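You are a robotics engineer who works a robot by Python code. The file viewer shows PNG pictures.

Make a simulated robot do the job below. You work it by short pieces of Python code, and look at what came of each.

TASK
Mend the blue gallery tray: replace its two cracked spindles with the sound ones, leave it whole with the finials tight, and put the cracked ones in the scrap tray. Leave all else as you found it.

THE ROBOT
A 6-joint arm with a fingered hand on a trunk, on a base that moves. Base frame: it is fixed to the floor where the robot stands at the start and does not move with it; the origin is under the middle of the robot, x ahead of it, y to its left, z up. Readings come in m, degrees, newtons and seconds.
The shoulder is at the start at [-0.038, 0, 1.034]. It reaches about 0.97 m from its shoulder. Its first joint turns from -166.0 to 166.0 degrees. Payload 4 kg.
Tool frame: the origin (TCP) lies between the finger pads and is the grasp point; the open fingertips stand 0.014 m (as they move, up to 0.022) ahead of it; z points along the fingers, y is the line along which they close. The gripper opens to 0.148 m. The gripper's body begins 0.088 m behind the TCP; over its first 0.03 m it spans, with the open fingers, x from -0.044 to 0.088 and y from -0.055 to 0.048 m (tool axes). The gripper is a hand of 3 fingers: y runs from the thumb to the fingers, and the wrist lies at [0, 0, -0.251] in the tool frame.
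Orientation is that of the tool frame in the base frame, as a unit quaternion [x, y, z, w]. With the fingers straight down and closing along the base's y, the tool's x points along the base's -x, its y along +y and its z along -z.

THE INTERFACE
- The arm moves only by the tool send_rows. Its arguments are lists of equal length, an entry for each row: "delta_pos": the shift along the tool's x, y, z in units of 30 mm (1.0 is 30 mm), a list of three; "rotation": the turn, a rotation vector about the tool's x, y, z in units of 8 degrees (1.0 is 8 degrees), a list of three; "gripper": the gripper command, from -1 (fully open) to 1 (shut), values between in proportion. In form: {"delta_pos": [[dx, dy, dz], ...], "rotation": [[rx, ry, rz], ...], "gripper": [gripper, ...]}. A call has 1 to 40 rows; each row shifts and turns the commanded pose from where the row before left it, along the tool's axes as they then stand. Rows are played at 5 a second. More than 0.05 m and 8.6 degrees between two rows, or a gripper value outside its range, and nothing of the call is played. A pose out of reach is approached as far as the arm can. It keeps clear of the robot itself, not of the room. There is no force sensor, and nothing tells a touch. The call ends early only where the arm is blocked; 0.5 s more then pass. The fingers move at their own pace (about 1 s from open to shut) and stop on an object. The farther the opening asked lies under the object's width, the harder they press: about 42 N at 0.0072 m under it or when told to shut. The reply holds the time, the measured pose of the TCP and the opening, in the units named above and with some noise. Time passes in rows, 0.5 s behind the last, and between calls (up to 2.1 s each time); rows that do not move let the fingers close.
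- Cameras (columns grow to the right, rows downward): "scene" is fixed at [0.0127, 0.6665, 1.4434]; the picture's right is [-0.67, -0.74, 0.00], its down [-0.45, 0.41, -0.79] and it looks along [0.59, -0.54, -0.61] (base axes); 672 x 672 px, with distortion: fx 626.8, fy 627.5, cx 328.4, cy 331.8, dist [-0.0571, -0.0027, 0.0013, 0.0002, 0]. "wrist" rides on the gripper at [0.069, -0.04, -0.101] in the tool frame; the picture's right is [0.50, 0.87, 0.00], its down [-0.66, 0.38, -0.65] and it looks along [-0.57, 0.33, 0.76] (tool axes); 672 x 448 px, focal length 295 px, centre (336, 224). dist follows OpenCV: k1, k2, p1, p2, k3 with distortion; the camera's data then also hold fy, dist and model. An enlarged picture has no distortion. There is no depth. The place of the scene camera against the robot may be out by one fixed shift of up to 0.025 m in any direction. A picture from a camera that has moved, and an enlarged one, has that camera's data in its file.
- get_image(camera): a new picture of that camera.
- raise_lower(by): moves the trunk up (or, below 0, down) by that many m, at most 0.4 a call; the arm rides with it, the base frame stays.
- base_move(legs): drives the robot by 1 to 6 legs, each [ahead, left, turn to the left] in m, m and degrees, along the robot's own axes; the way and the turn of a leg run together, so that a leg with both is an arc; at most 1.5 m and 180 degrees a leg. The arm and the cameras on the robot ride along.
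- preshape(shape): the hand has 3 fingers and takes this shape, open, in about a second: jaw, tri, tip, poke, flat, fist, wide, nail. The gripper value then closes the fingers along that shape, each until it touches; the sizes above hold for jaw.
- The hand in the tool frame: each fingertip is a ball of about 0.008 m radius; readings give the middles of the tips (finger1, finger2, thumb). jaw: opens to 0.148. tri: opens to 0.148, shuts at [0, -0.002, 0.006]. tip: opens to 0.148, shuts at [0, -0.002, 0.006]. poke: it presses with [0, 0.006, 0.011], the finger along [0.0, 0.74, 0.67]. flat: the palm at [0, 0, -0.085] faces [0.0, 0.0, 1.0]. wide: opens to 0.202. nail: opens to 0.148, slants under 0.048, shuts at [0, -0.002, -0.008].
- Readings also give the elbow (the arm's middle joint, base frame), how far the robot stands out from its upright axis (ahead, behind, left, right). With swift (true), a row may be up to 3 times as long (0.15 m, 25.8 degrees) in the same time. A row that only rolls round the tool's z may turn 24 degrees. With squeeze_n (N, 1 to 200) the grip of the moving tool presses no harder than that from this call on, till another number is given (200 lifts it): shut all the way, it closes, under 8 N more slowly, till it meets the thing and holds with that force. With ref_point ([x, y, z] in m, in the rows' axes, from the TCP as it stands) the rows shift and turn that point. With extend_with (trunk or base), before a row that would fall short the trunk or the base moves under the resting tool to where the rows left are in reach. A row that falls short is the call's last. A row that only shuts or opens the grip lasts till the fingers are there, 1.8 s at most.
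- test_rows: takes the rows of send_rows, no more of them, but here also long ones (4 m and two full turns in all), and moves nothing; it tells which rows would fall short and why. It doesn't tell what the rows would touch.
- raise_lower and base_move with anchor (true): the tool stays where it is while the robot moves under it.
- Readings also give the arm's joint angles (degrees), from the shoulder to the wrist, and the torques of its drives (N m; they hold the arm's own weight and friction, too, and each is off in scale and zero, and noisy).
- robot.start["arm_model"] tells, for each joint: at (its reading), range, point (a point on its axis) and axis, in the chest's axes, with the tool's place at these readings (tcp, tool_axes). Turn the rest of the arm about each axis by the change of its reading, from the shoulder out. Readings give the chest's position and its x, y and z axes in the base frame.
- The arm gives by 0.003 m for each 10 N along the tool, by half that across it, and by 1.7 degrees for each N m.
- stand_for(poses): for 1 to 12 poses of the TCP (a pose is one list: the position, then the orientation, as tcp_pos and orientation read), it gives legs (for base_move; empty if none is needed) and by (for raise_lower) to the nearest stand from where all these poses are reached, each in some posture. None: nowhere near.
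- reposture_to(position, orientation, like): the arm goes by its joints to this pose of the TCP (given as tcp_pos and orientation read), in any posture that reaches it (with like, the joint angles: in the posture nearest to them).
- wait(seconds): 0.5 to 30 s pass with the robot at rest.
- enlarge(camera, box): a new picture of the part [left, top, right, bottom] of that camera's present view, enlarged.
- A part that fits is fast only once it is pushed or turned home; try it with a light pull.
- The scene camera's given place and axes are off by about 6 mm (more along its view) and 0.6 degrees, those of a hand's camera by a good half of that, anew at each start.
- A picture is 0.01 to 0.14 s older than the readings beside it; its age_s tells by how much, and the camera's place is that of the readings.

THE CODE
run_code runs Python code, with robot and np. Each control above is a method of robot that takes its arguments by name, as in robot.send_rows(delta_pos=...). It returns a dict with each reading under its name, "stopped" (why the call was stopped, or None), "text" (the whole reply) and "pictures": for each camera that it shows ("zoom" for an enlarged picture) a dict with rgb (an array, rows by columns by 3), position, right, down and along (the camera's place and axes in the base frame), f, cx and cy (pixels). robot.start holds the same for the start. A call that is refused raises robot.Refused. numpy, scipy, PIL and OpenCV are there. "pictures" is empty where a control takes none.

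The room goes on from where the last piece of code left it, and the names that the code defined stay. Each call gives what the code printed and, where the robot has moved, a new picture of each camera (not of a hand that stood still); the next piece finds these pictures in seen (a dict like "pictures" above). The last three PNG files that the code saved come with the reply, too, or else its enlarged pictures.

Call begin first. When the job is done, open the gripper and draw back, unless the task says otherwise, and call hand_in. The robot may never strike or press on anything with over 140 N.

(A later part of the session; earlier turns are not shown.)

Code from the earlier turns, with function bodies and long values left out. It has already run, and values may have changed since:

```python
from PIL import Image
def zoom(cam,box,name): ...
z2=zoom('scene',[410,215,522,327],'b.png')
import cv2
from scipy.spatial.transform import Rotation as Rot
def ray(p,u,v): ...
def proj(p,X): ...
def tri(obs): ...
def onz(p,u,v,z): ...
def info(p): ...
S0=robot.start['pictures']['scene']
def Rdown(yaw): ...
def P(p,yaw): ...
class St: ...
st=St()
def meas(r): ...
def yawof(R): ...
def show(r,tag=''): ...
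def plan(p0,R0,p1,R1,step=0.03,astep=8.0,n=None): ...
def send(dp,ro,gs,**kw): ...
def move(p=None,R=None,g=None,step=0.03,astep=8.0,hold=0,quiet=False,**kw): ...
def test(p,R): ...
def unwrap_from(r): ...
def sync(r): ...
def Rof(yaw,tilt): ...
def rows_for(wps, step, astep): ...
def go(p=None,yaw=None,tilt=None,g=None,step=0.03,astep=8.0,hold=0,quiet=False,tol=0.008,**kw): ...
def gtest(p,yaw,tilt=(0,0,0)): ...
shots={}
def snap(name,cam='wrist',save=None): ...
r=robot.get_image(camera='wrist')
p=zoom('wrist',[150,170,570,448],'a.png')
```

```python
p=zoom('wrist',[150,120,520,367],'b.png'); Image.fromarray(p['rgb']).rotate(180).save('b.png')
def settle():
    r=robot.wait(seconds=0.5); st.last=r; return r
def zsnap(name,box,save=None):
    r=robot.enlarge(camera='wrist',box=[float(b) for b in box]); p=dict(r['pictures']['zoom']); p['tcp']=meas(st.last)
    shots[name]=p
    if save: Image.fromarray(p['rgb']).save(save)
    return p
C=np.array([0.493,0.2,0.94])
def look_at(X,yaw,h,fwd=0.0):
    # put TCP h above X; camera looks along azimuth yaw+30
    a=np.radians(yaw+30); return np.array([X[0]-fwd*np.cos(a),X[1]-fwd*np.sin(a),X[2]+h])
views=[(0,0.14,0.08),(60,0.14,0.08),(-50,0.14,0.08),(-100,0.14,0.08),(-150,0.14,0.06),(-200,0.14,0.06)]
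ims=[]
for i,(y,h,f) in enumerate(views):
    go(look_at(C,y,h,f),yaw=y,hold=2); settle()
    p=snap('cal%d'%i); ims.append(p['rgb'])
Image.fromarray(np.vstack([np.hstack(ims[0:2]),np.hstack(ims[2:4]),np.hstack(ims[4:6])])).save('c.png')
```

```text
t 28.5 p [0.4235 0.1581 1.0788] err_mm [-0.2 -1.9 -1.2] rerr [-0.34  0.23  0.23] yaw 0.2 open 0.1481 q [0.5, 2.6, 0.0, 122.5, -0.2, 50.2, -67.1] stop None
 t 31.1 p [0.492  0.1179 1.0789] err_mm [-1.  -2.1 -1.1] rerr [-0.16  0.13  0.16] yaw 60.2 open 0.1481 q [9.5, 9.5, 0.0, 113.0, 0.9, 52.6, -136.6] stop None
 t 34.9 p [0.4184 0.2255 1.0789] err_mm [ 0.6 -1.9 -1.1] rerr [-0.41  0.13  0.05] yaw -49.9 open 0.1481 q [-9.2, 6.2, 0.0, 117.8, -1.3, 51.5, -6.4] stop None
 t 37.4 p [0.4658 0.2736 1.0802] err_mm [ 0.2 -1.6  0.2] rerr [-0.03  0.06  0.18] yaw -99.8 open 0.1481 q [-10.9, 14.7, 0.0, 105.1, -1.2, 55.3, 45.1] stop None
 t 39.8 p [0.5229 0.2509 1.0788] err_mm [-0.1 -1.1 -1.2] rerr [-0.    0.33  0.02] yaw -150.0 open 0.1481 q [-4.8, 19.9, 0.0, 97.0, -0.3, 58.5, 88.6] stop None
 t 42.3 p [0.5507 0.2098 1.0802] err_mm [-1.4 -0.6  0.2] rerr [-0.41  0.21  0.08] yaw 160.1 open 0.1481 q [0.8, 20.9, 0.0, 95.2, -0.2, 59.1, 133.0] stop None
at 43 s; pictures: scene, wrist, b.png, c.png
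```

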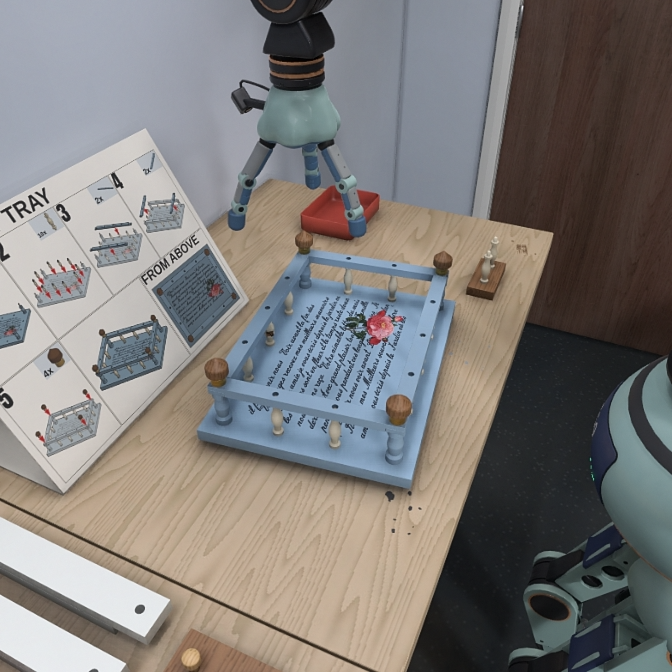

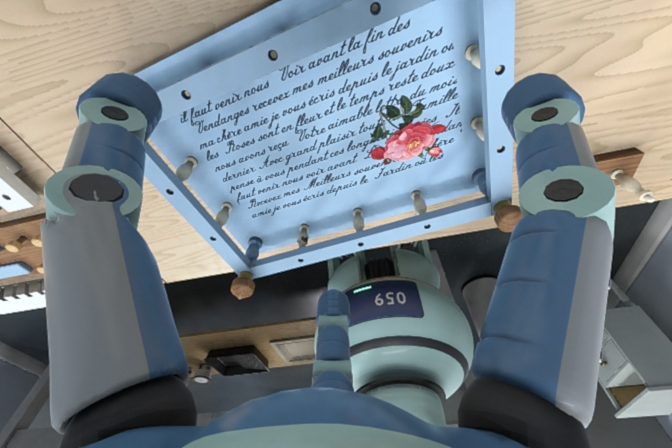

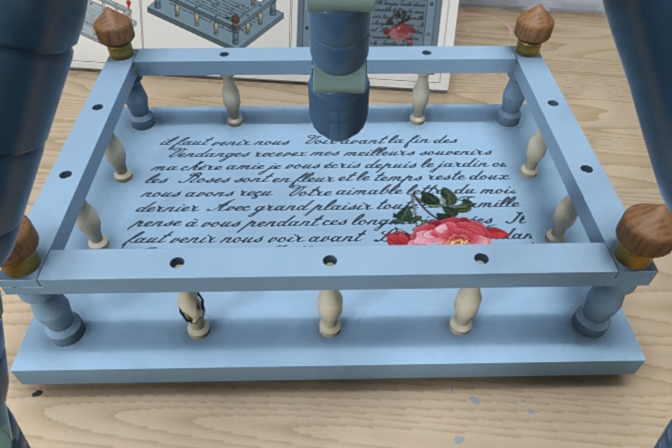

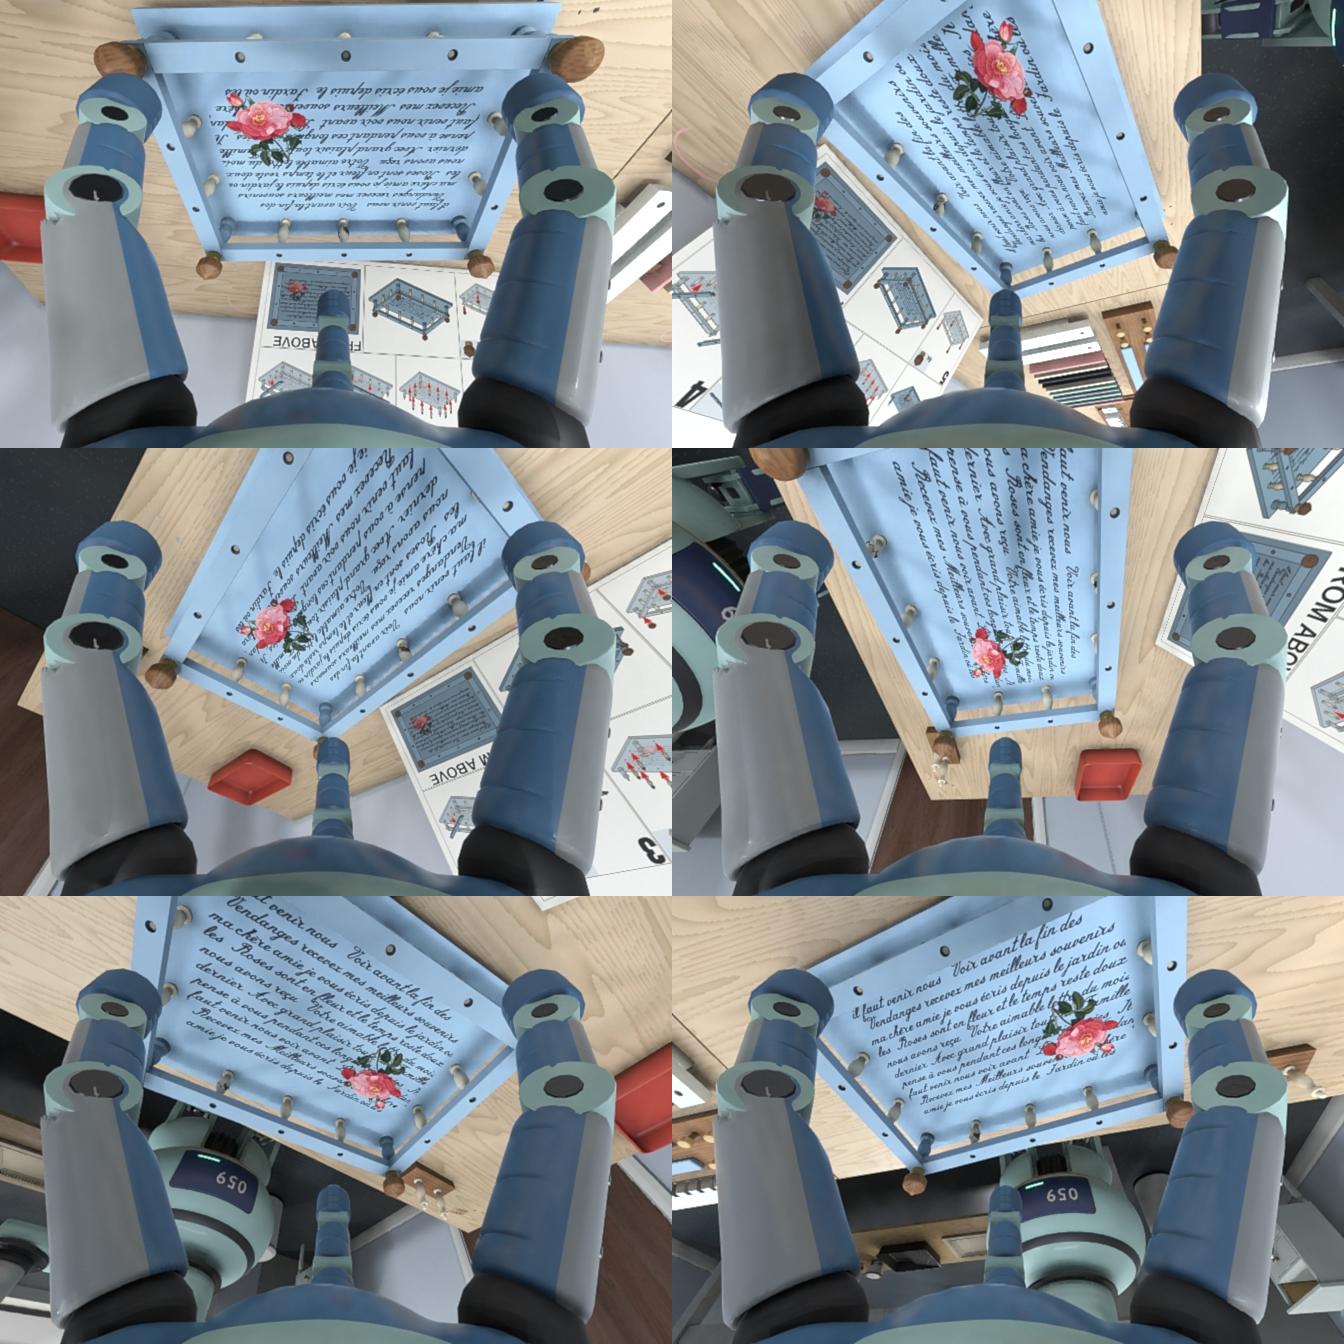

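```python
def tiltvec(yaw,a):
    # tilt so that the camera looks more straight down by a degrees
    az=np.radians(yaw+30); return np.array([-np.sin(az),np.cos(az),0])*a
CAMT=np.array([0.069,-0.04,-0.101]); CAMA=np.array([-0.5657,0.3266,0.7572])
def pose_for_view(X,yaw,tilt,d,up=0):
    R=Rof(yaw,tilt); CAMD=np.array([-0.656,0.378,-0.6532])
    v=CAMA-up*CAMD; v/=np.linalg.norm(v)
    return np.array(X)-R.apply(CAMT+v*d)
F=np.array([0.493,0.2,0.885])
views=[(-180,20,0.31),(-120,22,0.31),(-60,22,0.31),(0,22,0.31),(60,22,0.31),(0,-15,0.42)]
ims=[]
for i,(y,a,d) in enumerate(views):
    t=tiltvec(y,a); p=pose_for_view(F,y,t,d,0.25); print(p)
    if p[2]<1.05: p[2]=1.05
    go(p,yaw=y,tilt=t,hold=2); settle()
    p=snap('cal%d'%(i+6)); ims.append(p['rgb'])
Image.fromarray(np.vstack([np.hstack(ims[0:2]),np.hstack(ims[2:4]),np.hstack(ims[4:6])])).save('c.png')
```

```text
[0.4896 0.1979 1.0707]
 t 44.2 p [0.4897 0.1963 1.0705] err_mm [ 0.1 -1.6 -0.2] rerr [ 0.04  0.17 -0.1 ] yaw 178.3 open 0.1481 q [0.9, 3.4, 0.0, 126.2, 6.2, 25.6, 107.6] stop None
[0.4931 0.1895 1.0704]
 t 46.8 p [0.4921 0.1891 1.0713] err_mm [-1.  -0.4  0.9] rerr [-0.01  0.13  0.31] yaw -121.6 open 0.1481 q [12.8, 11.2, 0.0, 116.0, 31.3, 48.1, 19.3] stop None
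[0.5021 0.1949 1.0704]
 t 49.5 p [0.5008 0.1937 1.0703] err_mm [-1.3 -1.2 -0.1] rerr [-0.16  0.27  0.39] yaw -61.6 open 0.1481 q [8.8, 24.1, 0.0, 95.2, 16.7, 72.7, -23.2] stop None
[0.502  0.2053 1.0704]
 t 52.1 p [0.5016 0.2036 1.0696] err_mm [-0.4 -1.7 -0.8] rerr [-0.17  0.33  0.11] yaw -1.9 open 0.1481 q [-1.7, 29.2, 0.0, 86.4, -2.0, 81.6, -64.1] stop None
[0.4929 0.2105 1.0704]
 t 54.8 p [0.4935 0.209  1.07  ] err_mm [ 0.6 -1.5 -0.4] rerr [0.26 0.13 0.2 ] yaw 58.4 open 0.1481 q [-11.7, 21.8, 0.0, 99.1, -20.1, 68.4, -105.0] stop None
[0.3401 0.1118 1.1214]
 t 57.6 p [0.3414 0.1097 1.1225] err_mm [ 1.3 -2.1  1.1] rerr [-0.05  0.12  0.12] yaw -0.7 open 0.1481 q [7.0, -25.4, 0.0, 143.7, 6.3, 42.1, -77.6] stop None
at 58 s; pictures: scene, wrist, c.png
```

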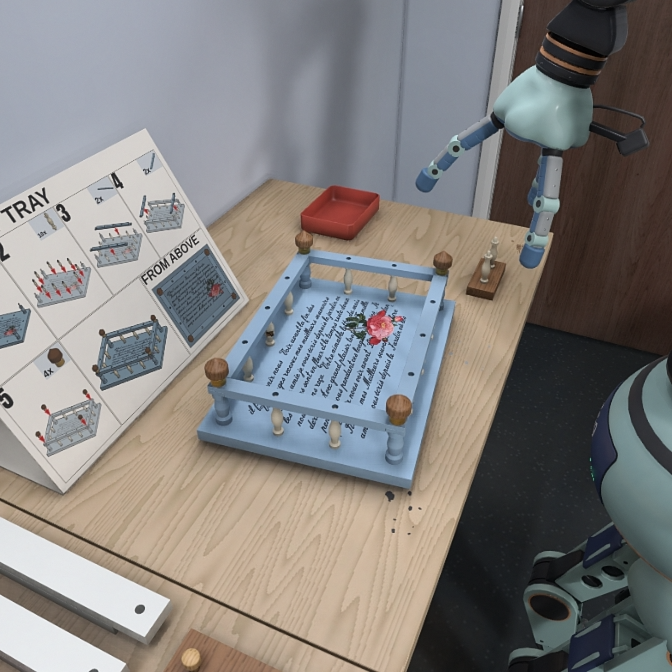

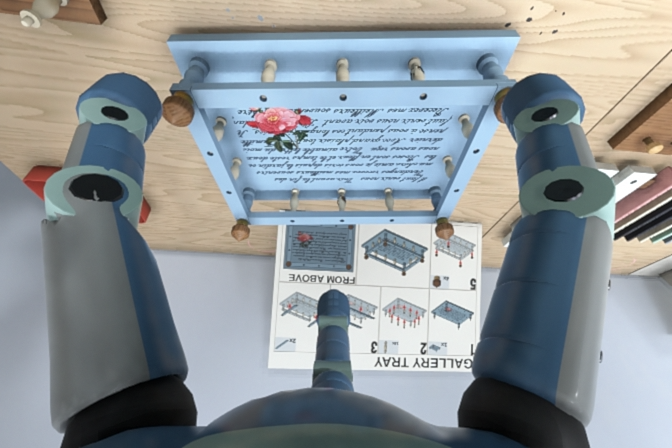

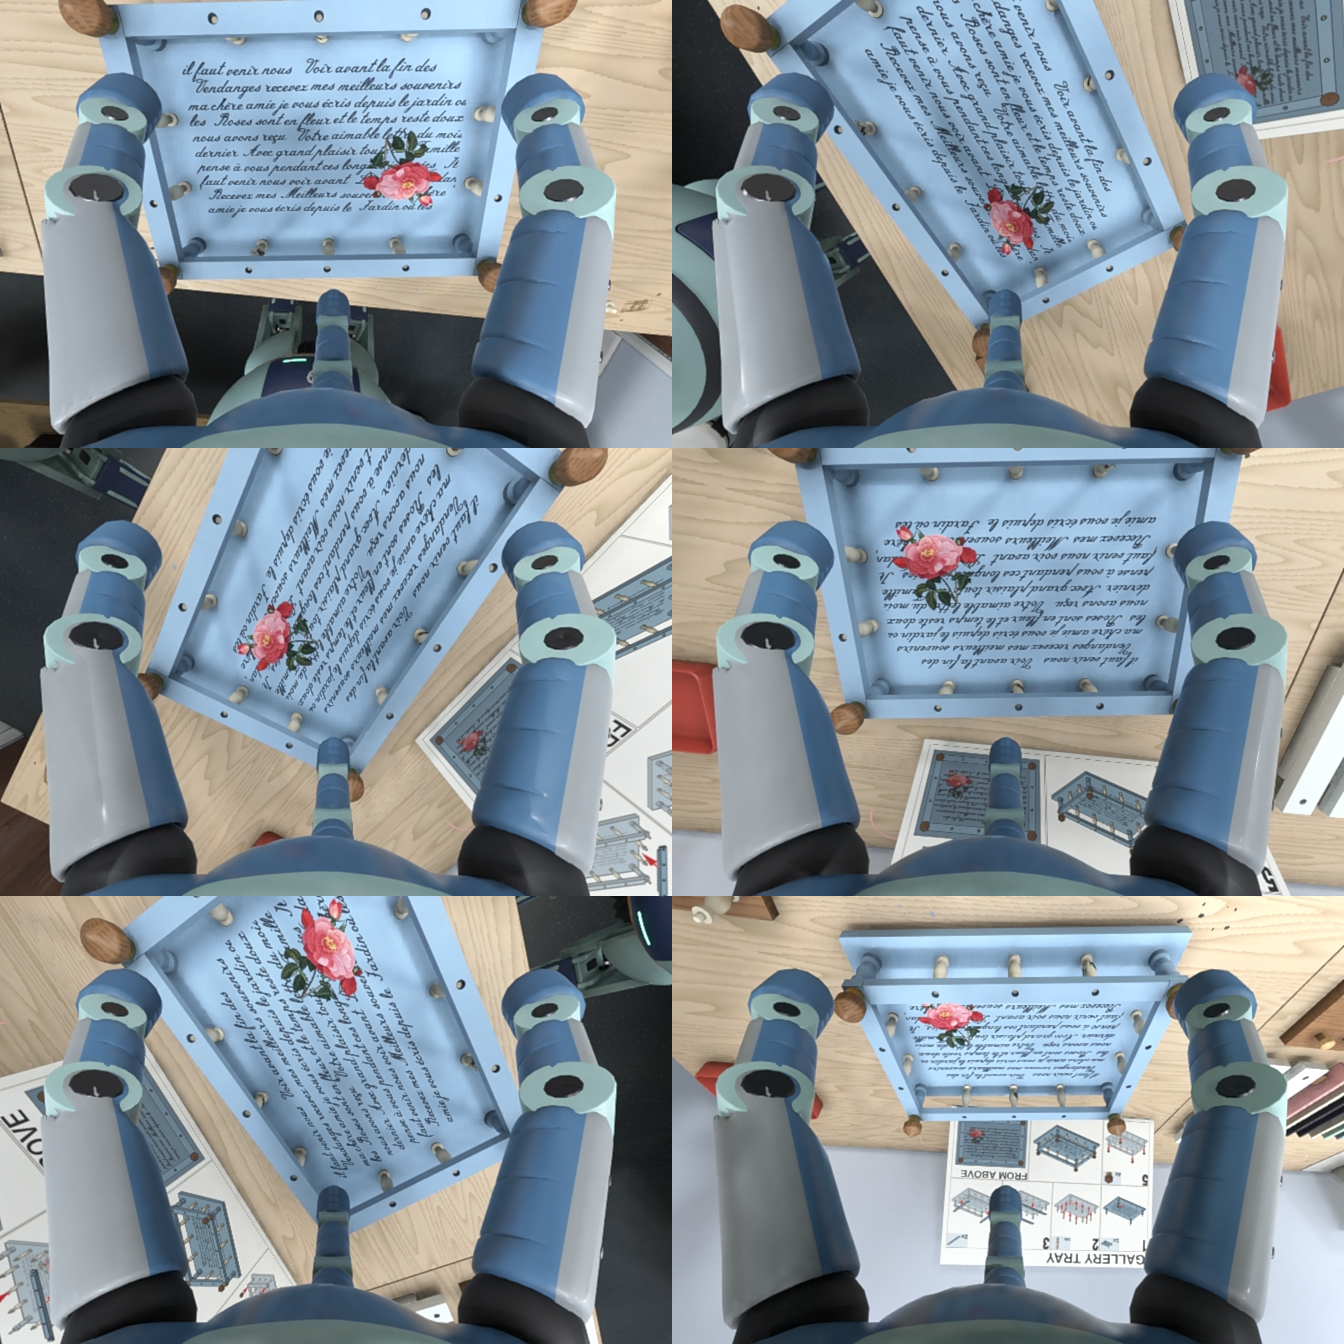

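```python
from scipy.optimize import least_squares
TH=np.radians(30); EU=np.array([np.cos(TH),np.sin(TH),0]); EV=np.array([-np.sin(TH),np.cos(TH),0])
def rectify(p,c,z,half=(0.16,0.12),res=0.0005,eu=None,ev=None):
    # top view: image right = -EV (robot's right), image up = +EU
    eu=EU if eu is None else eu; ev=EV if ev is None else ev
    nx=int(2*half[0]/res);ny=int(2*half[1]/res)
    a=(np.arange(nx)-nx/2)*res;b=(np.arange(ny)-ny/2)*res
    A,B=np.meshgrid(a,b)
    c=np.array([c[0],c[1],z])
    f=lambda i,j: c-np.multiply.outer((np.array(i)-nx/2)*res,ev)-np.multiply.outer((np.array(j)-ny/2)*res,eu)
    X=c-A[...,None]*ev-B[...,None]*eu
    D=X-np.array(p['position'])
    zc=D@np.array(p['along']); x=D@np.array(p['right'])/zc; y=D@np.array(p['down'])/zc
    if p.get('dist') is not None:
        k=p['dist']; r2=x*x+y*y; s=1+k[0]*r2+k[1]*r2*r2
        x,y=x*s+2*k[2]*x*y+k[3]*(r2+2*x*x),y*s+k[2]*(r2+2*y*y)+2*k[3]*x*y
    u=x*p['f']+p['cx']; v=y*p.get('fy',p['f'])+p['cy']
    u[zc<0]=-10
    return cv2.remap(p['rgb'],u.astype(np.float32),v.astype(np.float32),cv2.INTER_CUBIC),f
names=['cal%d'%i for i in range(12)]
rect={n:rectify(shots[n],F,0.881,half=(0.14,0.09)) for n in names}
ref='cal6'
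g=lambda im: cv2.GaussianBlur(cv2.cvtColor(im,cv2.COLOR_RGB2GRAY),(0,0),1.2)
G0=g(rect[ref][0]); mask=np.zeros_like(G0); mask[60:300,50:510]=255
pts=cv2.goodFeaturesToTrack(G0,90,0.05,22,mask=mask)[:,0].astype(int)
obs=[]
for n in names:
    G=g(rect[n][0]); cnt=0; sh=[]
    for k,(x,y) in enumerate(pts):
        T=G0[y-18:y+19,x-18:x+19]; m=26
        if y-18-m<0 or x-18-m<0 or y+19+m>G.shape[0] or x+19+m>G.shape[1]: continue
        M=cv2.matchTemplate(G[y-18-m:y+19+m,x-18-m:x+19+m],T,cv2.TM_CCOEFF_NORMED)
        j,i=np.unravel_index(M.argmax(),M.shape)
        if M[j,i]<0.8 or not(0<i<2*m and 0<j<2*m): continue
        di=0.5*(M[j,i-1]-M[j,i+1])/(M[j,i-1]-2*M[j,i]+M[j,i+1]); dj=0.5*(M[j-1,i]-M[j+1,i])/(M[j-1,i]-2*M[j,i]+M[j+1,i])
        X=rect[n][1](x+i-m+di,y+j-m+dj); obs.append((n,k,proj(shots[n],X)[0])); cnt+=1; sh.append((i-m+di,j-m+dj))
    print(n,cnt,np.median(sh,0)*0.5 if sh else None)
def corr(p,d):
    q=dict(p); Rm=np.stack([p['right'],p['down'],p['along']],1)
    U,_,Vt=np.linalg.svd(Rm); Rm=U@Vt
    q['position']=np.array(p['position'])+Rm@d[:3]; Rn=Rm@Rot.from_rotvec(d[3:6]).as_matrix()
    q['right'],q['down'],q['along']=Rn[:,0],Rn[:,1],Rn[:,2]
    if len(d)>6: q['f']=p['f']*(1+d[6])
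    q['cx']=p['cx']-0.5; q['cy']=p['cy']-0.5
    return q
X0=np.array([rect[ref][1](x,y) for x,y in pts])
byn={n:(np.array([o[1] for o in obs if o[0]==n]),np.array([o[2] for o in obs if o[0]==n])) for n in names}
def res(x,nd):
    d=x[:nd]; XY=x[nd+1:].reshape(-1,2); X=np.c_[XY,np.full(len(XY),x[nd])]
    out=[]
    for n in names:
        k,uv=byn[n]
        if len(k): out.append((proj(corr(shots[n],d),X[k])-uv).ravel())
    return np.concatenate(out)
for nd in (6,7):
    s=least_squares(res,np.r_[np.zeros(nd),0.881,X0[:,:2].ravel()],args=(nd,),loss='soft_l1',f_scale=0.5,x_scale=0.001)
    print(nd,s.x[:3]*1000,np.degrees(s.x[3:6]),s.x[6:nd],'z',s.x[nd],'rms',np.sqrt(np.mean(s.fun**2)),np.median(abs(s.fun)))
    if nd==6: DW=s.x[:6].copy(); XF=np.c_[s.x[7:].reshape(-1,2),np.full(len(pts),s.x[6])]
for n in names:
    k,uv=byn[n]
    if len(k): print(n,np.median(proj(corr(shots[n],DW),XF[k])-uv,0))
```

```text
cal0 90 [2.3976 7.6422]
cal1 90 [7.5422 4.7348]
cal2 90 [-1.1065  8.1855]
cal3 90 [-3.48    4.2001]
cal4 90 [-1.8779  0.5839]
cal5 90 [ 2.4043 -1.5502]
cal6 90 [-0.0001  0.0002]
cal7 90 [-3.1276  3.8508]
cal8 89 [-0.385   6.3542]
cal9 90 [3.6159 6.4873]
cal10 88 [5.6098 4.1271]
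cal11 87 [ 3.4514 11.6998]
6 [ 1.3888  0.5907 -3.6866] [-0.5519  0.0434 -0.3525] [] z 0.8787703672634066 rms 0.7186009934556591 0.24803446416261465
7 [ 1.3906  0.5606 -3.4916] [-0.5601  0.0428 -0.3512] [-0.0009] z 0.8787654705551443 rms 0.7189101736550838 0.24787469137949358
cal0 [-0.9439 -0.8203]
cal1 [0.1485 0.3875]
cal2 [0.0898 0.0016]
cal3 [-0.0617 -0.24  ]
cal4 [ 0.13   -0.2535]
cal5 [-0.3441  0.3935]
cal6 [ 0.1853 -0.0508]
cal7 [1.0774 0.5948]
cal8 [-0.1589 -0.1322]
cal9 [ 0.1973 -0.3169]
cal10 [-0.2975  0.2067]
cal11 [0.0047 0.1696]
at 58 s; pictures: none, as the robot has not moved
```

```python
def cw(p): 
    q=corr(p,DW); return q
def refine(q,k,uv,X=None):
    X=XF if X is None else X
    def f(d):
        qq=corr(q,d); qq['cx']=q['cx'];qq['cy']=q['cy']
        return np.r_[(proj(qq,X[k])-uv).ravel(),d[:3]/0.001*0.5,d[3:]/0.004*0.5]
    s=least_squares(f,np.zeros(6),loss='soft_l1',f_scale=0.5,x_scale=0.001)
    qq=corr(q,s.x); qq['cx']=q['cx'];qq['cy']=q['cy']; return qq,s.x,np.median(abs(s.fun))
cal={}
for n in names:
    cal[n],d,e=refine(cw(shots[n]),*byn[n]); print(n,d[:3]*1000,np.degrees(d[3:]),e)
print(tri([(cal['cal0'],348,56),(cal['cal6'],329,271),(cal['cal8'],216,71)]))
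print(tri([(cal['cal0'],344,254),(cal['cal6'],323,17),(cal['cal9'],346,259)]))
Image.fromarray(np.vstack([rectify(cal[n],F,0.945,half=(0.2,0.14),res=0.0005)[0] for n in('cal6','cal9')])).save('a.png')
```

```text
cal0 [-0.9093 -0.1856  0.8564] [ 0.1518 -0.0463  0.0772] 0.04714291432399875
cal1 [-0.1578  0.8132 -0.319 ] [ 0.0519  0.0694 -0.0439] 0.049906890429276984
cal2 [-0.3747  0.3433  1.0529] [0.0932 0.0756 0.0372] 0.0445790554809804
cal3 [-0.1821  0.8019  0.3526] [0.1877 0.0083 0.0463] 0.05094481467261858
cal4 [-0.2242  0.6949 -0.6693] [ 0.1193  0.0642 -0.0006] 0.04619484490270054
cal5 [-0.6314  1.1806 -0.6784] [ 0.0853  0.0527 -0.0144] 0.05737875376684087
cal6 [-0.0941 -0.0009  0.6491] [0.0451 0.0259 0.0949] 0.03605619528082116
cal7 [0.8116 0.7273 0.5422] [0.0501 0.0466 0.0527] 0.04929779062446471
cal8 [-0.1793  0.629  -0.4331] [ 0.1182  0.0108 -0.0632] 0.03754257523105764
cal9 [ 0.0127  0.1625 -0.4044] [0.0682 0.0251 0.0677] 0.03928202336766162
cal10 [ 0.0447  0.5802 -0.0118] [ 0.0634 -0.0416 -0.0849] 0.05232300611604046
cal11 [-0.2909  0.495   0.7657] [0.0503 0.0139 0.1115] 0.05428988980355598
(array([0.3929, 0.149 , 0.9432]), array([0.0022, 0.0024, 0.0009]))
(array([0.5734, 0.2575, 0.9402]), array([0.0016, 0.0024, 0.0009]))
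at 58 s; pictures: a.png
```

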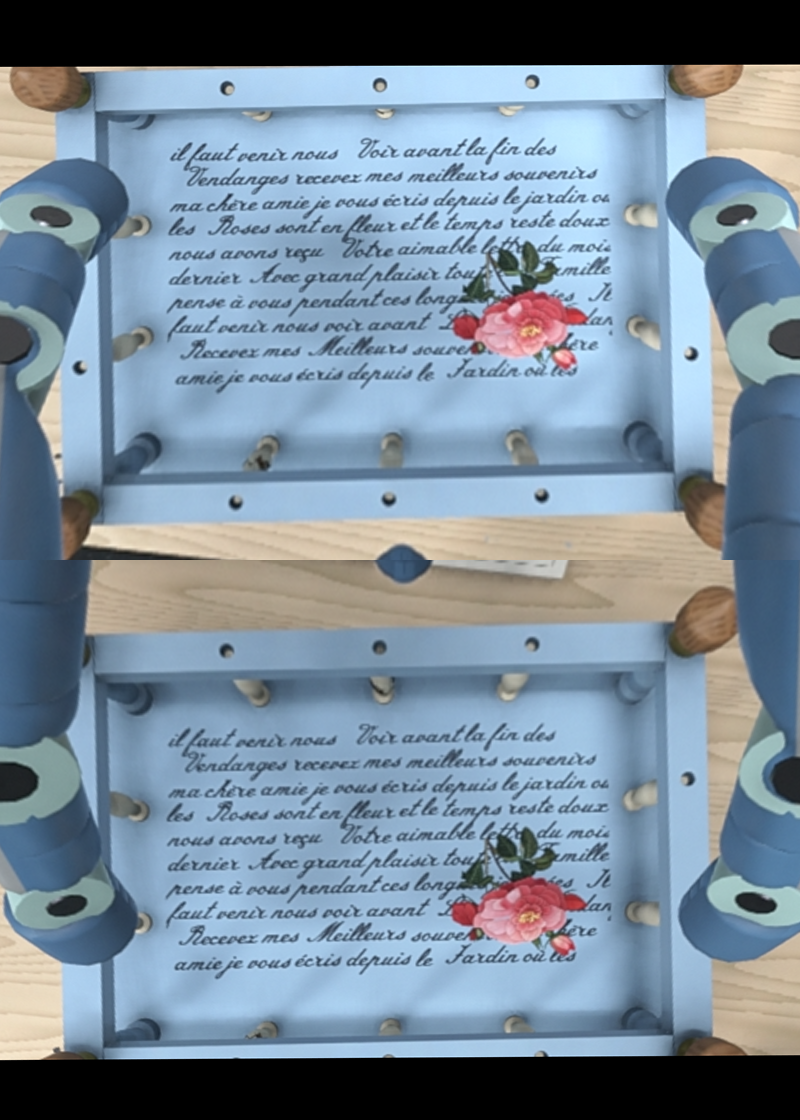

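```python
im6,f6=rectify(cal['cal6'],F,0.945,half=(0.2,0.14),res=0.0005)
HC=(f6(380,85)+f6(389,498))/2; HC[2]=0.944
a=np.radians(31.3); TU=np.array([np.cos(a),np.sin(a),0]); TV=np.array([-np.sin(a),np.cos(a),0])
holes_uv={'N+':(-.103,.0765),'N0':(-.103,0),'N-':(-.103,-.0765),'F+':(.103,.0765),'F0':(.103,0),'F-':(.103,-.0765),'L+':(.034,.153),'L-':(-.034,.153),'R+':(.034,-.153),'R-':(-.034,-.153)}
def find_hole(p,X,dbg=None):
    res_=0.0002
    im,f=rectify(p,X,X[2],half=(0.008,0.008),res=res_)
    imf=cv2.GaussianBlur(im.astype(np.float32),(0,0),1)
    yy,xx=np.mgrid[:im.shape[0],:im.shape[1]]; c=im.shape[0]/2
    rr=np.hypot(xx-c,yy-c)*res_
    bg=np.median(imf[(rr>0.0062)&(rr<0.0078)],0)
    if bg[2]<bg[0]+20 or bg[2]<130: return None
    d=(bg[2]-imf[...,2])/bg[2]
    m=(d>0.3).astype(np.uint8)
    if m[rr>0.0072].mean()>0.01: return None
    cs,_=cv2.findContours(m,cv2.RETR_EXTERNAL,cv2.CHAIN_APPROX_NONE)
    if not cs: return None
    h=cv2.convexHull(np.vstack(cs)); M=cv2.moments(h)
    if M['m00']<400: return None
    dia=2*np.sqrt(M['m00']/np.pi)*res_
    (x,y),rad=cv2.minEnclosingCircle(h)
    if rad*2*res_>dia*1.18: return None
    return f(M['m10']/M['m00'],M['m01']/M['m00']),dia
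hobs={}
for h,(u,v) in holes_uv.items():
    X=HC+u*TU+v*TV; o=[];ds=[]
    for n in names:
        r=find_hole(cal[n],X)
        if r: o.append((n,proj(cal[n],r[0])[0])); ds.append(r[1])
    hobs[h]=o
    X,e=tri([(cal[n],*uv) for n,uv in o]); print(h,X,len(o),np.round(e*1000,2),np.round(np.median(ds)*1000,1))
```

```text
N+ [0.3525 0.2157 0.9406] 6 [0.24 0.13 0.03 0.15 0.14 0.11] 6.5
N0 [0.3929 0.1492 0.9406] 9 [0.27 0.26 0.06 0.15 0.04 0.19 0.2  0.08 0.12] 6.6
N- [0.4333 0.0826 0.9407] 8 [0.21 0.27 0.11 0.17 0.05 0.08 0.16 0.2 ] 6.5
F+ [0.5328 0.3251 0.9407] 9 [0.14 0.21 0.08 0.22 0.25 0.22 0.14 0.08 0.04] 6.6
F0 [0.5732 0.2586 0.9407] 12 [0.08 0.19 0.07 0.06 0.08 0.39 0.18 0.2  0.14 0.11 0.12 0.15] 6.8
F- [0.6136 0.1921 0.9407] 11 [0.06 0.11 0.07 0.08 0.1  0.04 0.17 0.14 0.18 0.2  0.15] 6.4
L+ [0.4323 0.3551 0.9406] 6 [0.11 0.18 0.21 0.05 0.09 0.1 ] 6.3
L- [0.372  0.3188 0.9405] 4 [0.13 0.08 0.12 0.12] 6.3
R+ [0.5938 0.0891 0.9407] 10 [0.09 0.22 0.1  0.11 0.17 0.08 0.28 0.05 0.13 0.13] 6.4
R- [0.5338 0.0527 0.9408] 8 [0.08 0.06 0.06 0.03 0.18 0.12 0.2  0.16] 6.3
at 58 s; pictures: none, as the robot has not moved
```

```python
HX={h:tri([(cal[n],*uv) for n,uv in hobs[h]])[0] for h in holes_uv}
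def hmodel(x):
    cx,cy,a,hu,hv=x; u=np.array([np.cos(a),np.sin(a)]); v=np.array([-np.sin(a),np.cos(a)])
    o=[]
    for h,(uu,vv) in holes_uv.items():
        fu=np.sign(uu)*(1 if abs(uu)>0.1 else 1/3); fv=np.sign(vv)*(1 if abs(vv)>0.1 else 0.5)
        o.append(np.array([cx,cy])+fu*hu*u+fv*hv*v-HX[h][:2])
    return np.concatenate(o)
s=least_squares(hmodel,[0.483,0.204,0.545,0.105,0.155]); print(s.x,np.degrees(s.x[2]),np.round(s.fun*1000,2))
TC=np.array([s.x[0],s.x[1],0]); TA=np.degrees(s.x[2]); HU,HV=s.x[3:5]
TU=np.array([np.cos(s.x[2]),np.sin(s.x[2]),0]); TV=np.array([-TU[1],TU[0],0]); EU,EV=TU,TV
ZF=0.8788; ZR=0.9407
def T(u,v,z): return TC+u*TU+v*TV+np.array([0,0,z])
def toT(X): X=np.array(X); return np.array([(X-TC)@TU,(X-TC)@TV,X[2]])
# template of the print
TEMPL,TF=rectify(cal['cal6'],TC,ZF,half=(0.14,0.09))
TG=g(TEMPL); mask=np.zeros_like(TG); mask[60:300,50:510]=255
TP=cv2.goodFeaturesToTrack(TG,100,0.05,20,mask=mask)[:,0].astype(int)
TX=np.array([TF(x,y) for x,y in TP])
gray=g
def match_print(q,m=26,thr=0.8):
    im,f=rectify(q,TC,ZF,half=(0.14,0.09)); G=gray(im); ks=[];uvs=[];sh=[]
    for k,(x,y) in enumerate(TP):
        Tm=TG[y-18:y+19,x-18:x+19]
        if y-18-m<0 or x-18-m<0 or y+19+m>G.shape[0] or x+19+m>G.shape[1]: continue
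        M=cv2.matchTemplate(G[y-18-m:y+19+m,x-18-m:x+19+m],Tm,cv2.TM_CCOEFF_NORMED)
        j,i=np.unravel_index(M.argmax(),M.shape)
        if M[j,i]<thr or not(0<i<2*m and 0<j<2*m): continue
        di=0.5*(M[j,i-1]-M[j,i+1])/(M[j,i-1]-2*M[j,i]+M[j,i+1]); dj=0.5*(M[j-1,i]-M[j+1,i])/(M[j-1,i]-2*M[j,i]+M[j+1,i])
        X=f(x+i-m+di,y+j-m+dj); ks.append(k); uvs.append(proj(q,X)[0]); sh.append(X-TX[k])
    return np.array(ks,int),np.array(uvs),np.array(sh)
# scene camera
zs=robot.enlarge(camera='scene',box=[185,215,475,505])['pictures']['zoom']
px={'F-':(237,146),'F0':(191.5,215),'F+':(139.5,294),'L+':(210,412.5),'L-':(347.5,442.5),'N+':(522.5,367.5),'N0':(549.5,278),'N-':(572.5,201),'R+':(378.5,101.5),'R-':(484,117.5)}
def fs(d): return np.r_[np.concatenate([proj(corr(zs,d),HX[h])[0]-px[h] for h in px]),d[:3]/0.02,d[3:]/0.02]
s=least_squares(fs,np.zeros(6),x_scale=0.001); DS=s.x; print(DS,np.round(s.fun,1))
q=corr(zs,DS); ks,uvs,sh=match_print(q); print(len(ks),np.median(sh,0))
ho=[]
for h in HX:
    r=find_hole(q,HX[h])
    if r: ho.append((HX[h],proj(q,r[0])[0]))
print(len(ho))
def fs(d): 
    q=corr(zs,d); return np.r_[np.concatenate([3*(proj(q,X)[0]-uv) for X,uv in ho]),(proj(q,TX[ks])-uvs).ravel()]
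s=least_squares(fs,DS,x_scale=0.001,loss='soft_l1'); DS=s.x; print(DS,np.median(abs(s.fun)),np.round(s.fun[:2*len(ho)]/3,2))
def cs(p): return corr(p,DS)
```

```text
[0.483  0.2039 0.5458 0.1055 0.1557] 31.27344906593927 [ 0.01  0.03 -0.03 -0.   -0.05  0.02 -0.04  0.04 -0.03  0.03 -0.03  0.   -0.06  0.09  0.18 -0.14  0.07 -0.01 -0.02 -0.07]
[ 0.0131  0.0142  0.0098  0.004  -0.0099 -0.0043] [ 0.   0.2  0.2 -0.3  0.1 -0.4  0.1  0.5 -0.2 -0.   0.2 -0.2 -0.1  0.1  0.1  0.  -0.  -0.  -0.4  0.   0.7  0.7  0.5  0.2 -0.5 -0.2]
84 [0.0001 0.0002 0.    ]
10
[ 0.0137  0.0138  0.0104  0.0036 -0.0104 -0.0036] 0.09979035509536516 [ 0.17  0.01  0.04  0.07  0.09  0.03 -0.07 -0.02 -0.08  0.1  -0.15  0.21 -0.1  -0.04 -0.01  0.51  0.03  0.09 -0.1   0.02]
at 58 s; pictures: 077_zoom.png
```

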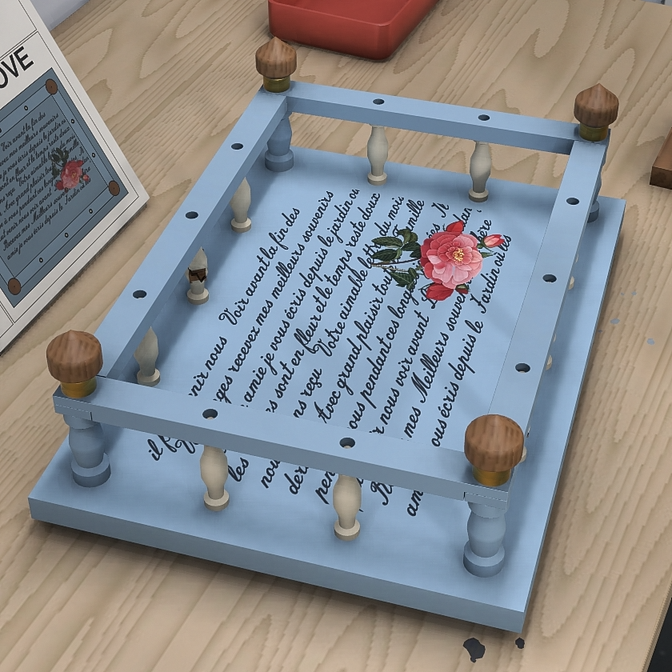

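```python
def zoom_at(cam,X,size,raw=False):
    # enlarge around world point X; size = box width in px
    if cam=='scene': q=cs(S0)
    else: q=cw(robot.get_image(camera='wrist')['pictures']['wrist'])
    if cam=='scene':
        q=dict(q)
    u,v=proj(q,X)[0]; W,H=(672,672) if cam=='scene' else (672,448)
    w=size;h=size*H/W
    l=np.clip(u-w/2,0,W-w);t=np.clip(v-h/2,0,H-h)
    p=robot.enlarge(camera=cam,box=[float(l),float(t),float(l+w),float(t+h)])['pictures']['zoom']
    if raw: return p
    return cs(p) if cam=='scene' else cw(p)
def sample(p,X):
    D=X-np.array(p['position'])
    zc=D@np.array(p['along']); x=D@np.array(p['right'])/zc; y=D@np.array(p['down'])/zc
    if p.get('dist') is not None:
        k=p['dist']; r2=x*x+y*y; s=1+k[0]*r2+k[1]*r2*r2
        x,y=x*s+2*k[2]*x*y+k[3]*(r2+2*x*x),y*s+k[2]*(r2+2*y*y)+2*k[3]*x*y
    u=x*p['f']+p['cx']; v=y*p.get('fy',p['f'])+p['cy']
    return cv2.remap(p['rgb'],u.astype(np.float32),v.astype(np.float32),cv2.INTER_CUBIC)
def side(p,X,z0,z1,hw=0.025,res=0.000125,zref=None,e=None):
    X=np.array(X,float)
    if e is None:
        d=X-p['position']; d[2]=0; d/=np.linalg.norm(d); e=np.array([d[1],-d[0],0])
    a=np.arange(-hw,hw,res); b=np.arange(z1,z0,-res)
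    A,B=np.meshgrid(a,b); Xs=np.array([X[0],X[1],0])+A[...,None]*e+B[...,None]*np.array([0,0,1.])
    im=sample(p,Xs).copy(); zref=X[2] if zref is None else zref
    ov=im.copy()
    for k in range(-200,200,5):
        y=int(round((z1-(zref+k/1000))/res)); x=int(round((k/1000+hw)/res))
        if 0<=y<im.shape[0]:
            cv2.line(ov,(0,y),(im.shape[1],y),(255,0,0) if k%10==0 else (255,255,0),1)
            if k%10==0: cv2.putText(im,str(k),(2,y-2),0,0.45,(200,0,0),1);cv2.putText(ov,str(k),(2,y-2),0,0.45,(200,0,0),1)
        if 0<=x<im.shape[1]: cv2.line(ov,(x,0),(x,im.shape[0]),(0,255,0) if k==0 else (255,0,0) if k%10==0 else (255,255,0),1)
    return cv2.addWeighted(im,0.65,ov,0.35,0)
POST={'NR':T(-HU,-HV,ZR),'NL':T(-HU,HV,ZR),'FR':T(HU,-HV,ZR),'FL':T(HU,HV,ZR)}
ims=[]
for n in ('NR','FR','NL','FL'):
    q=zoom_at('scene',POST[n],112); ims.append(side(q,POST[n],ZR-0.025,ZR+0.05,hw=0.022))
Image.fromarray(np.hstack(ims)).save('a.png')
ims=[]
for n in ('R+','L+','F0'):
    X=HX[n].copy(); X[2]=ZF
    q=zoom_at('scene',X+[0,0,0.03],112); ims.append(side(q,X,ZF-0.01,ZF+0.07,hw=0.02))
Image.fromarray(np.hstack(ims)).save('b.png')
zz=cs(z2); 
print('tray corner top',toT(onz(cs(zs),525,612,ZF)),toT(onz(cs(zs),29,497,ZF)),toT(onz(cs(zs),625,199,ZF)))
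```

```text
tray corner top [-0.1313  0.1808  0.8788] [0.1293 0.1807 0.8788] [-0.1298 -0.1811  0.8788]
at 58 s; pictures: a.png, b.png
```

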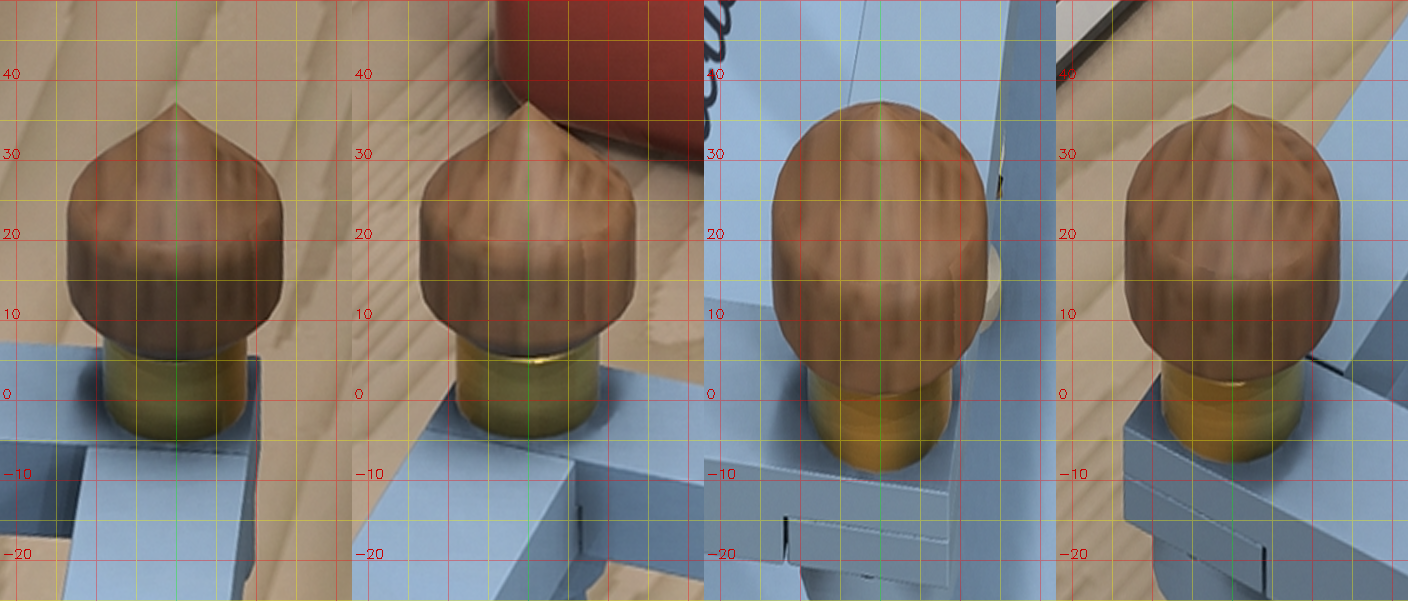

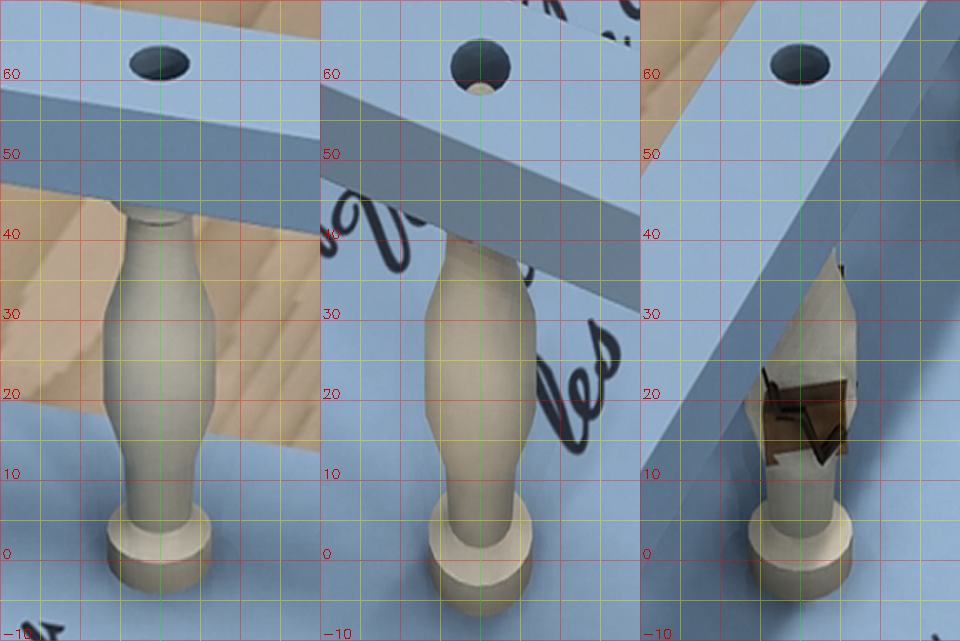

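```python
go([0.42,0.12,1.10],yaw=0,tilt=[0,0,0],hold=2)
tab={}
ims=[]
for shp in ('jaw','tip','tri','nail'):
    r=robot.preshape(shape=shp); st.g=-1; tab[shp]=[]
    for gv in (-1,-0.5,0,0.2,0.4,0.5,0.6,0.7,0.8,0.9,1.0):
        r=go(g=gv,hold=2,quiet=True); tab[shp].append((gv,r['opening'],r['fingertips'])); print(shp,gv,r['opening'],r['fingertips'])
        if gv==0.6:
            q=zoom_at('scene',st.p+[0,0,0.04],200); ims.append(q['rgb'])
    go(g=-1,quiet=True)
Image.fromarray(np.vstack([np.hstack(ims[:2]),np.hstack(ims[2:])])).save('a.png')
r=robot.preshape(shape='jaw'); show(r)
```

```text
t 59.6 p [0.4196 0.1168 1.1007] err_mm [-0.4 -3.2  0.7] rerr [0.23 0.11 0.46] yaw 0.5 open 0.1481 q [7.0, -1.8, 0.0, 123.8, 1.0, 53.1, -74.3] stop None
jaw -1 0.1481 [[0.0703, 0.0411, 0.0059], [-0.0705, 0.0406, 0.0061], [-0.0001, -0.0818, 0.0059]]
jaw -0.5 0.1064 [[0.0555, 0.0322, 0.0059], [-0.0542, 0.032, 0.0059], [-0.0008, -0.0629, 0.0058]]
jaw 0 0.0729 [[0.0388, 0.023, 0.0055], [-0.0379, 0.0222, 0.0068], [-0.0003, -0.0457, 0.0061]]
jaw 0.2 0.0582 [[0.0331, 0.0195, 0.0059], [-0.0321, 0.018, 0.0064], [0.0001, -0.0364, 0.0057]]
jaw 0.4 0.0446 [[0.0261, 0.0155, 0.0057], [-0.0263, 0.0154, 0.0054], [0.0003, -0.0303, 0.006]]
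jaw 0.5 0.0374 [[0.023, 0.0129, 0.0066], [-0.0226, 0.0132, 0.0059], [-0.0001, -0.026, 0.0059]]
jaw 0.6 0.0285 [[0.0183, 0.011, 0.0054], [-0.0195, 0.0115, 0.0054], [-0.0001, -0.0214, 0.0051]]
jaw 0.7 0.0217 [[0.0157, 0.0083, 0.0048], [-0.0162, 0.0088, 0.0048], [-0.0001, -0.0185, 0.006]]
jaw 0.8 0.0145 [[0.0133, 0.0069, 0.0061], [-0.0122, 0.0072, 0.0048], [-0.0005, -0.0151, 0.0066]]
jaw 0.9 0.0073 [[0.0077, 0.0042, 0.0052], [-0.0081, 0.005, 0.0048], [-0.0002, -0.0094, 0.0053]]
jaw 1.0 0.0 [[0.0047, 0.0023, 0.0053], [-0.0039, 0.0033, 0.0051], [0.0005, -0.0045, 0.0049]]
tip -1 0.1468 [[0.0702, 0.0409, 0.006], [-0.0705, 0.0405, 0.0063], [-0.0005, -0.0816, 0.0058]]
tip -0.5 0.1047 [[0.0536, 0.03, 0.0058], [-0.0539, 0.0311, 0.0066], [0.0002, -0.0632, 0.0068]]
tip 0 0.073 [[0.0384, 0.0213, 0.0061], [-0.0388, 0.0217, 0.0055], [-0.0003, -0.0446, 0.0062]]
tip 0.2 0.0577 [[0.0321, 0.0191, 0.0055], [-0.0323, 0.0192, 0.0057], [0.0, -0.0366, 0.0061]]
tip 0.4 0.0442 [[0.026, 0.0147, 0.006], [-0.0263, 0.0151, 0.0066], [-0.0001, -0.0298, 0.0058]]
tip 0.5 0.0363 [[0.0226, 0.0128, 0.0062], [-0.0228, 0.0124, 0.0069], [0.0004, -0.0256, 0.0062]]
tip 0.6 0.0306 [[0.0206, 0.0108, 0.005], [-0.0188, 0.0111, 0.0063], [0.0005, -0.021, 0.0068]]
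tip 0.7 0.0208 [[0.0165, 0.0089, 0.0057], [-0.0164, 0.0097, 0.0048], [0.0004, -0.0188, 0.0061]]
tip 0.8 0.0138 [[0.0131, 0.0076, 0.0064], [-0.0134, 0.007, 0.0061], [0.0, -0.0144, 0.0062]]
tip 0.9 0.0066 [[0.0102, 0.0052, 0.006], [-0.01, 0.0045, 0.0063], [-0.0005, -0.0113, 0.0061]]
tip 1.0 0.0001 [[0.0052, 0.0047, 0.0056], [-0.0059, 0.0032, 0.0051], [0.0001, -0.0038, 0.0049]]
tri -1 0.1468 [[0.0707, 0.0414, 0.0063], [-0.0706, 0.0411, 0.0055], [-0.0003, -0.082, 0.0058]]
tri -0.5 0.1042 [[0.0542, 0.0312, 0.0065], [-0.054, 0.0302, 0.0063], [-0.0001, -0.0629, 0.0055]]
tri 0 0.0734 [[0.0391, 0.0218, 0.0053], [-0.0394, 0.0222, 0.0046], [-0.0005, -0.0437, 0.0058]]
tri 0.2 0.0598 [[0.032, 0.0182, 0.0061], [-0.0336, 0.0199, 0.0062], [0.0, -0.0381, 0.006]]
tri 0.4 0.0452 [[0.0253, 0.0147, 0.0065], [-0.0253, 0.0154, 0.0062], [-0.0002, -0.0301, 0.006]]
tri 0.5 0.0365 [[0.0232, 0.0123, 0.0061], [-0.0231, 0.0129, 0.0055], [0.0001, -0.0261, 0.0055]]
tri 0.6 0.0294 [[0.0191, 0.0113, 0.0055], [-0.0192, 0.0114, 0.0065], [0.0, -0.0237, 0.0058]]
tri 0.7 0.0219 [[0.0166, 0.0099, 0.0056], [-0.0165, 0.0088, 0.006], [-0.0004, -0.0185, 0.0059]]
tri 0.8 0.0158 [[0.0129, 0.0067, 0.0063], [-0.0144, 0.0077, 0.0061], [-0.0001, -0.0147, 0.0058]]
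tri 0.9 0.0082 [[0.0091, 0.0054, 0.0059], [-0.0085, 0.0048, 0.0058], [-0.0002, -0.0106, 0.0056]]
tri 1.0 0.0 [[0.0051, 0.0024, 0.0048], [-0.0049, 0.0028, 0.0048], [0.0007, -0.0049, 0.005]]
nail -1 0.1482 [[0.071, 0.0414, 0.0062], [-0.0708, 0.0401, 0.0053], [0.0004, -0.0833, 0.0068]]
nail -0.5 0.1087 [[0.0541, 0.0313, 0.0061], [-0.0551, 0.0309, 0.0065], [-0.0001, -0.0625, 0.0057]]
nail 0 0.073 [[0.0385, 0.0218, 0.006], [-0.0386, 0.0224, 0.006], [-0.0005, -0.0451, 0.0058]]
nail 0.2 0.0556 [[0.032, 0.0194, -0.0024], [-0.0325, 0.0197, -0.0026], [0.0, -0.0374, -0.0015]]
nail 0.4 0.0468 [[0.0257, 0.0152, -0.0079], [-0.0256, 0.0149, -0.0088], [-0.0001, -0.0301, -0.0077]]
nail 0.5 0.0358 [[0.0235, 0.0123, -0.0093], [-0.0224, 0.0133, -0.009], [-0.0005, -0.0261, -0.0076]]
nail 0.6 0.0276 [[0.0194, 0.0106, -0.0095], [-0.0189, 0.0112, -0.0083], [0.0002, -0.0231, -0.0077]]
nail 0.7 0.0213 [[0.0163, 0.0092, -0.0091], [-0.0164, 0.0087, -0.0089], [0.0004, -0.0187, -0.0082]]
nail 0.8 0.0139 [[0.0133, 0.007, -0.0084], [-0.0134, 0.0066, -0.0088], [0.0003, -0.0154, -0.0083]]
nail 0.9 0.0072 [[0.0091, 0.0047, -0.0089], [-0.0099, 0.0063, -0.009], [-0.0004, -0.0122, -0.0079]]
nail 1.0 0.0 [[0.0053, 0.0032, -0.0085], [-0.0061, 0.0026, -0.0087], [-0.0002, -0.0055, -0.0089]]
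 t 124.8 p [0.4193 0.1167 1.1009] err_mm [-0.7 -3.3  0.9] rerr [0.23 0.11 0.46] yaw 0.5 open 0.1472 q [7.0, -1.8, 0.0, 123.8, 1.0, 53.0, -74.3] stop None
at 125 s; pictures: scene, wrist, a.png
```

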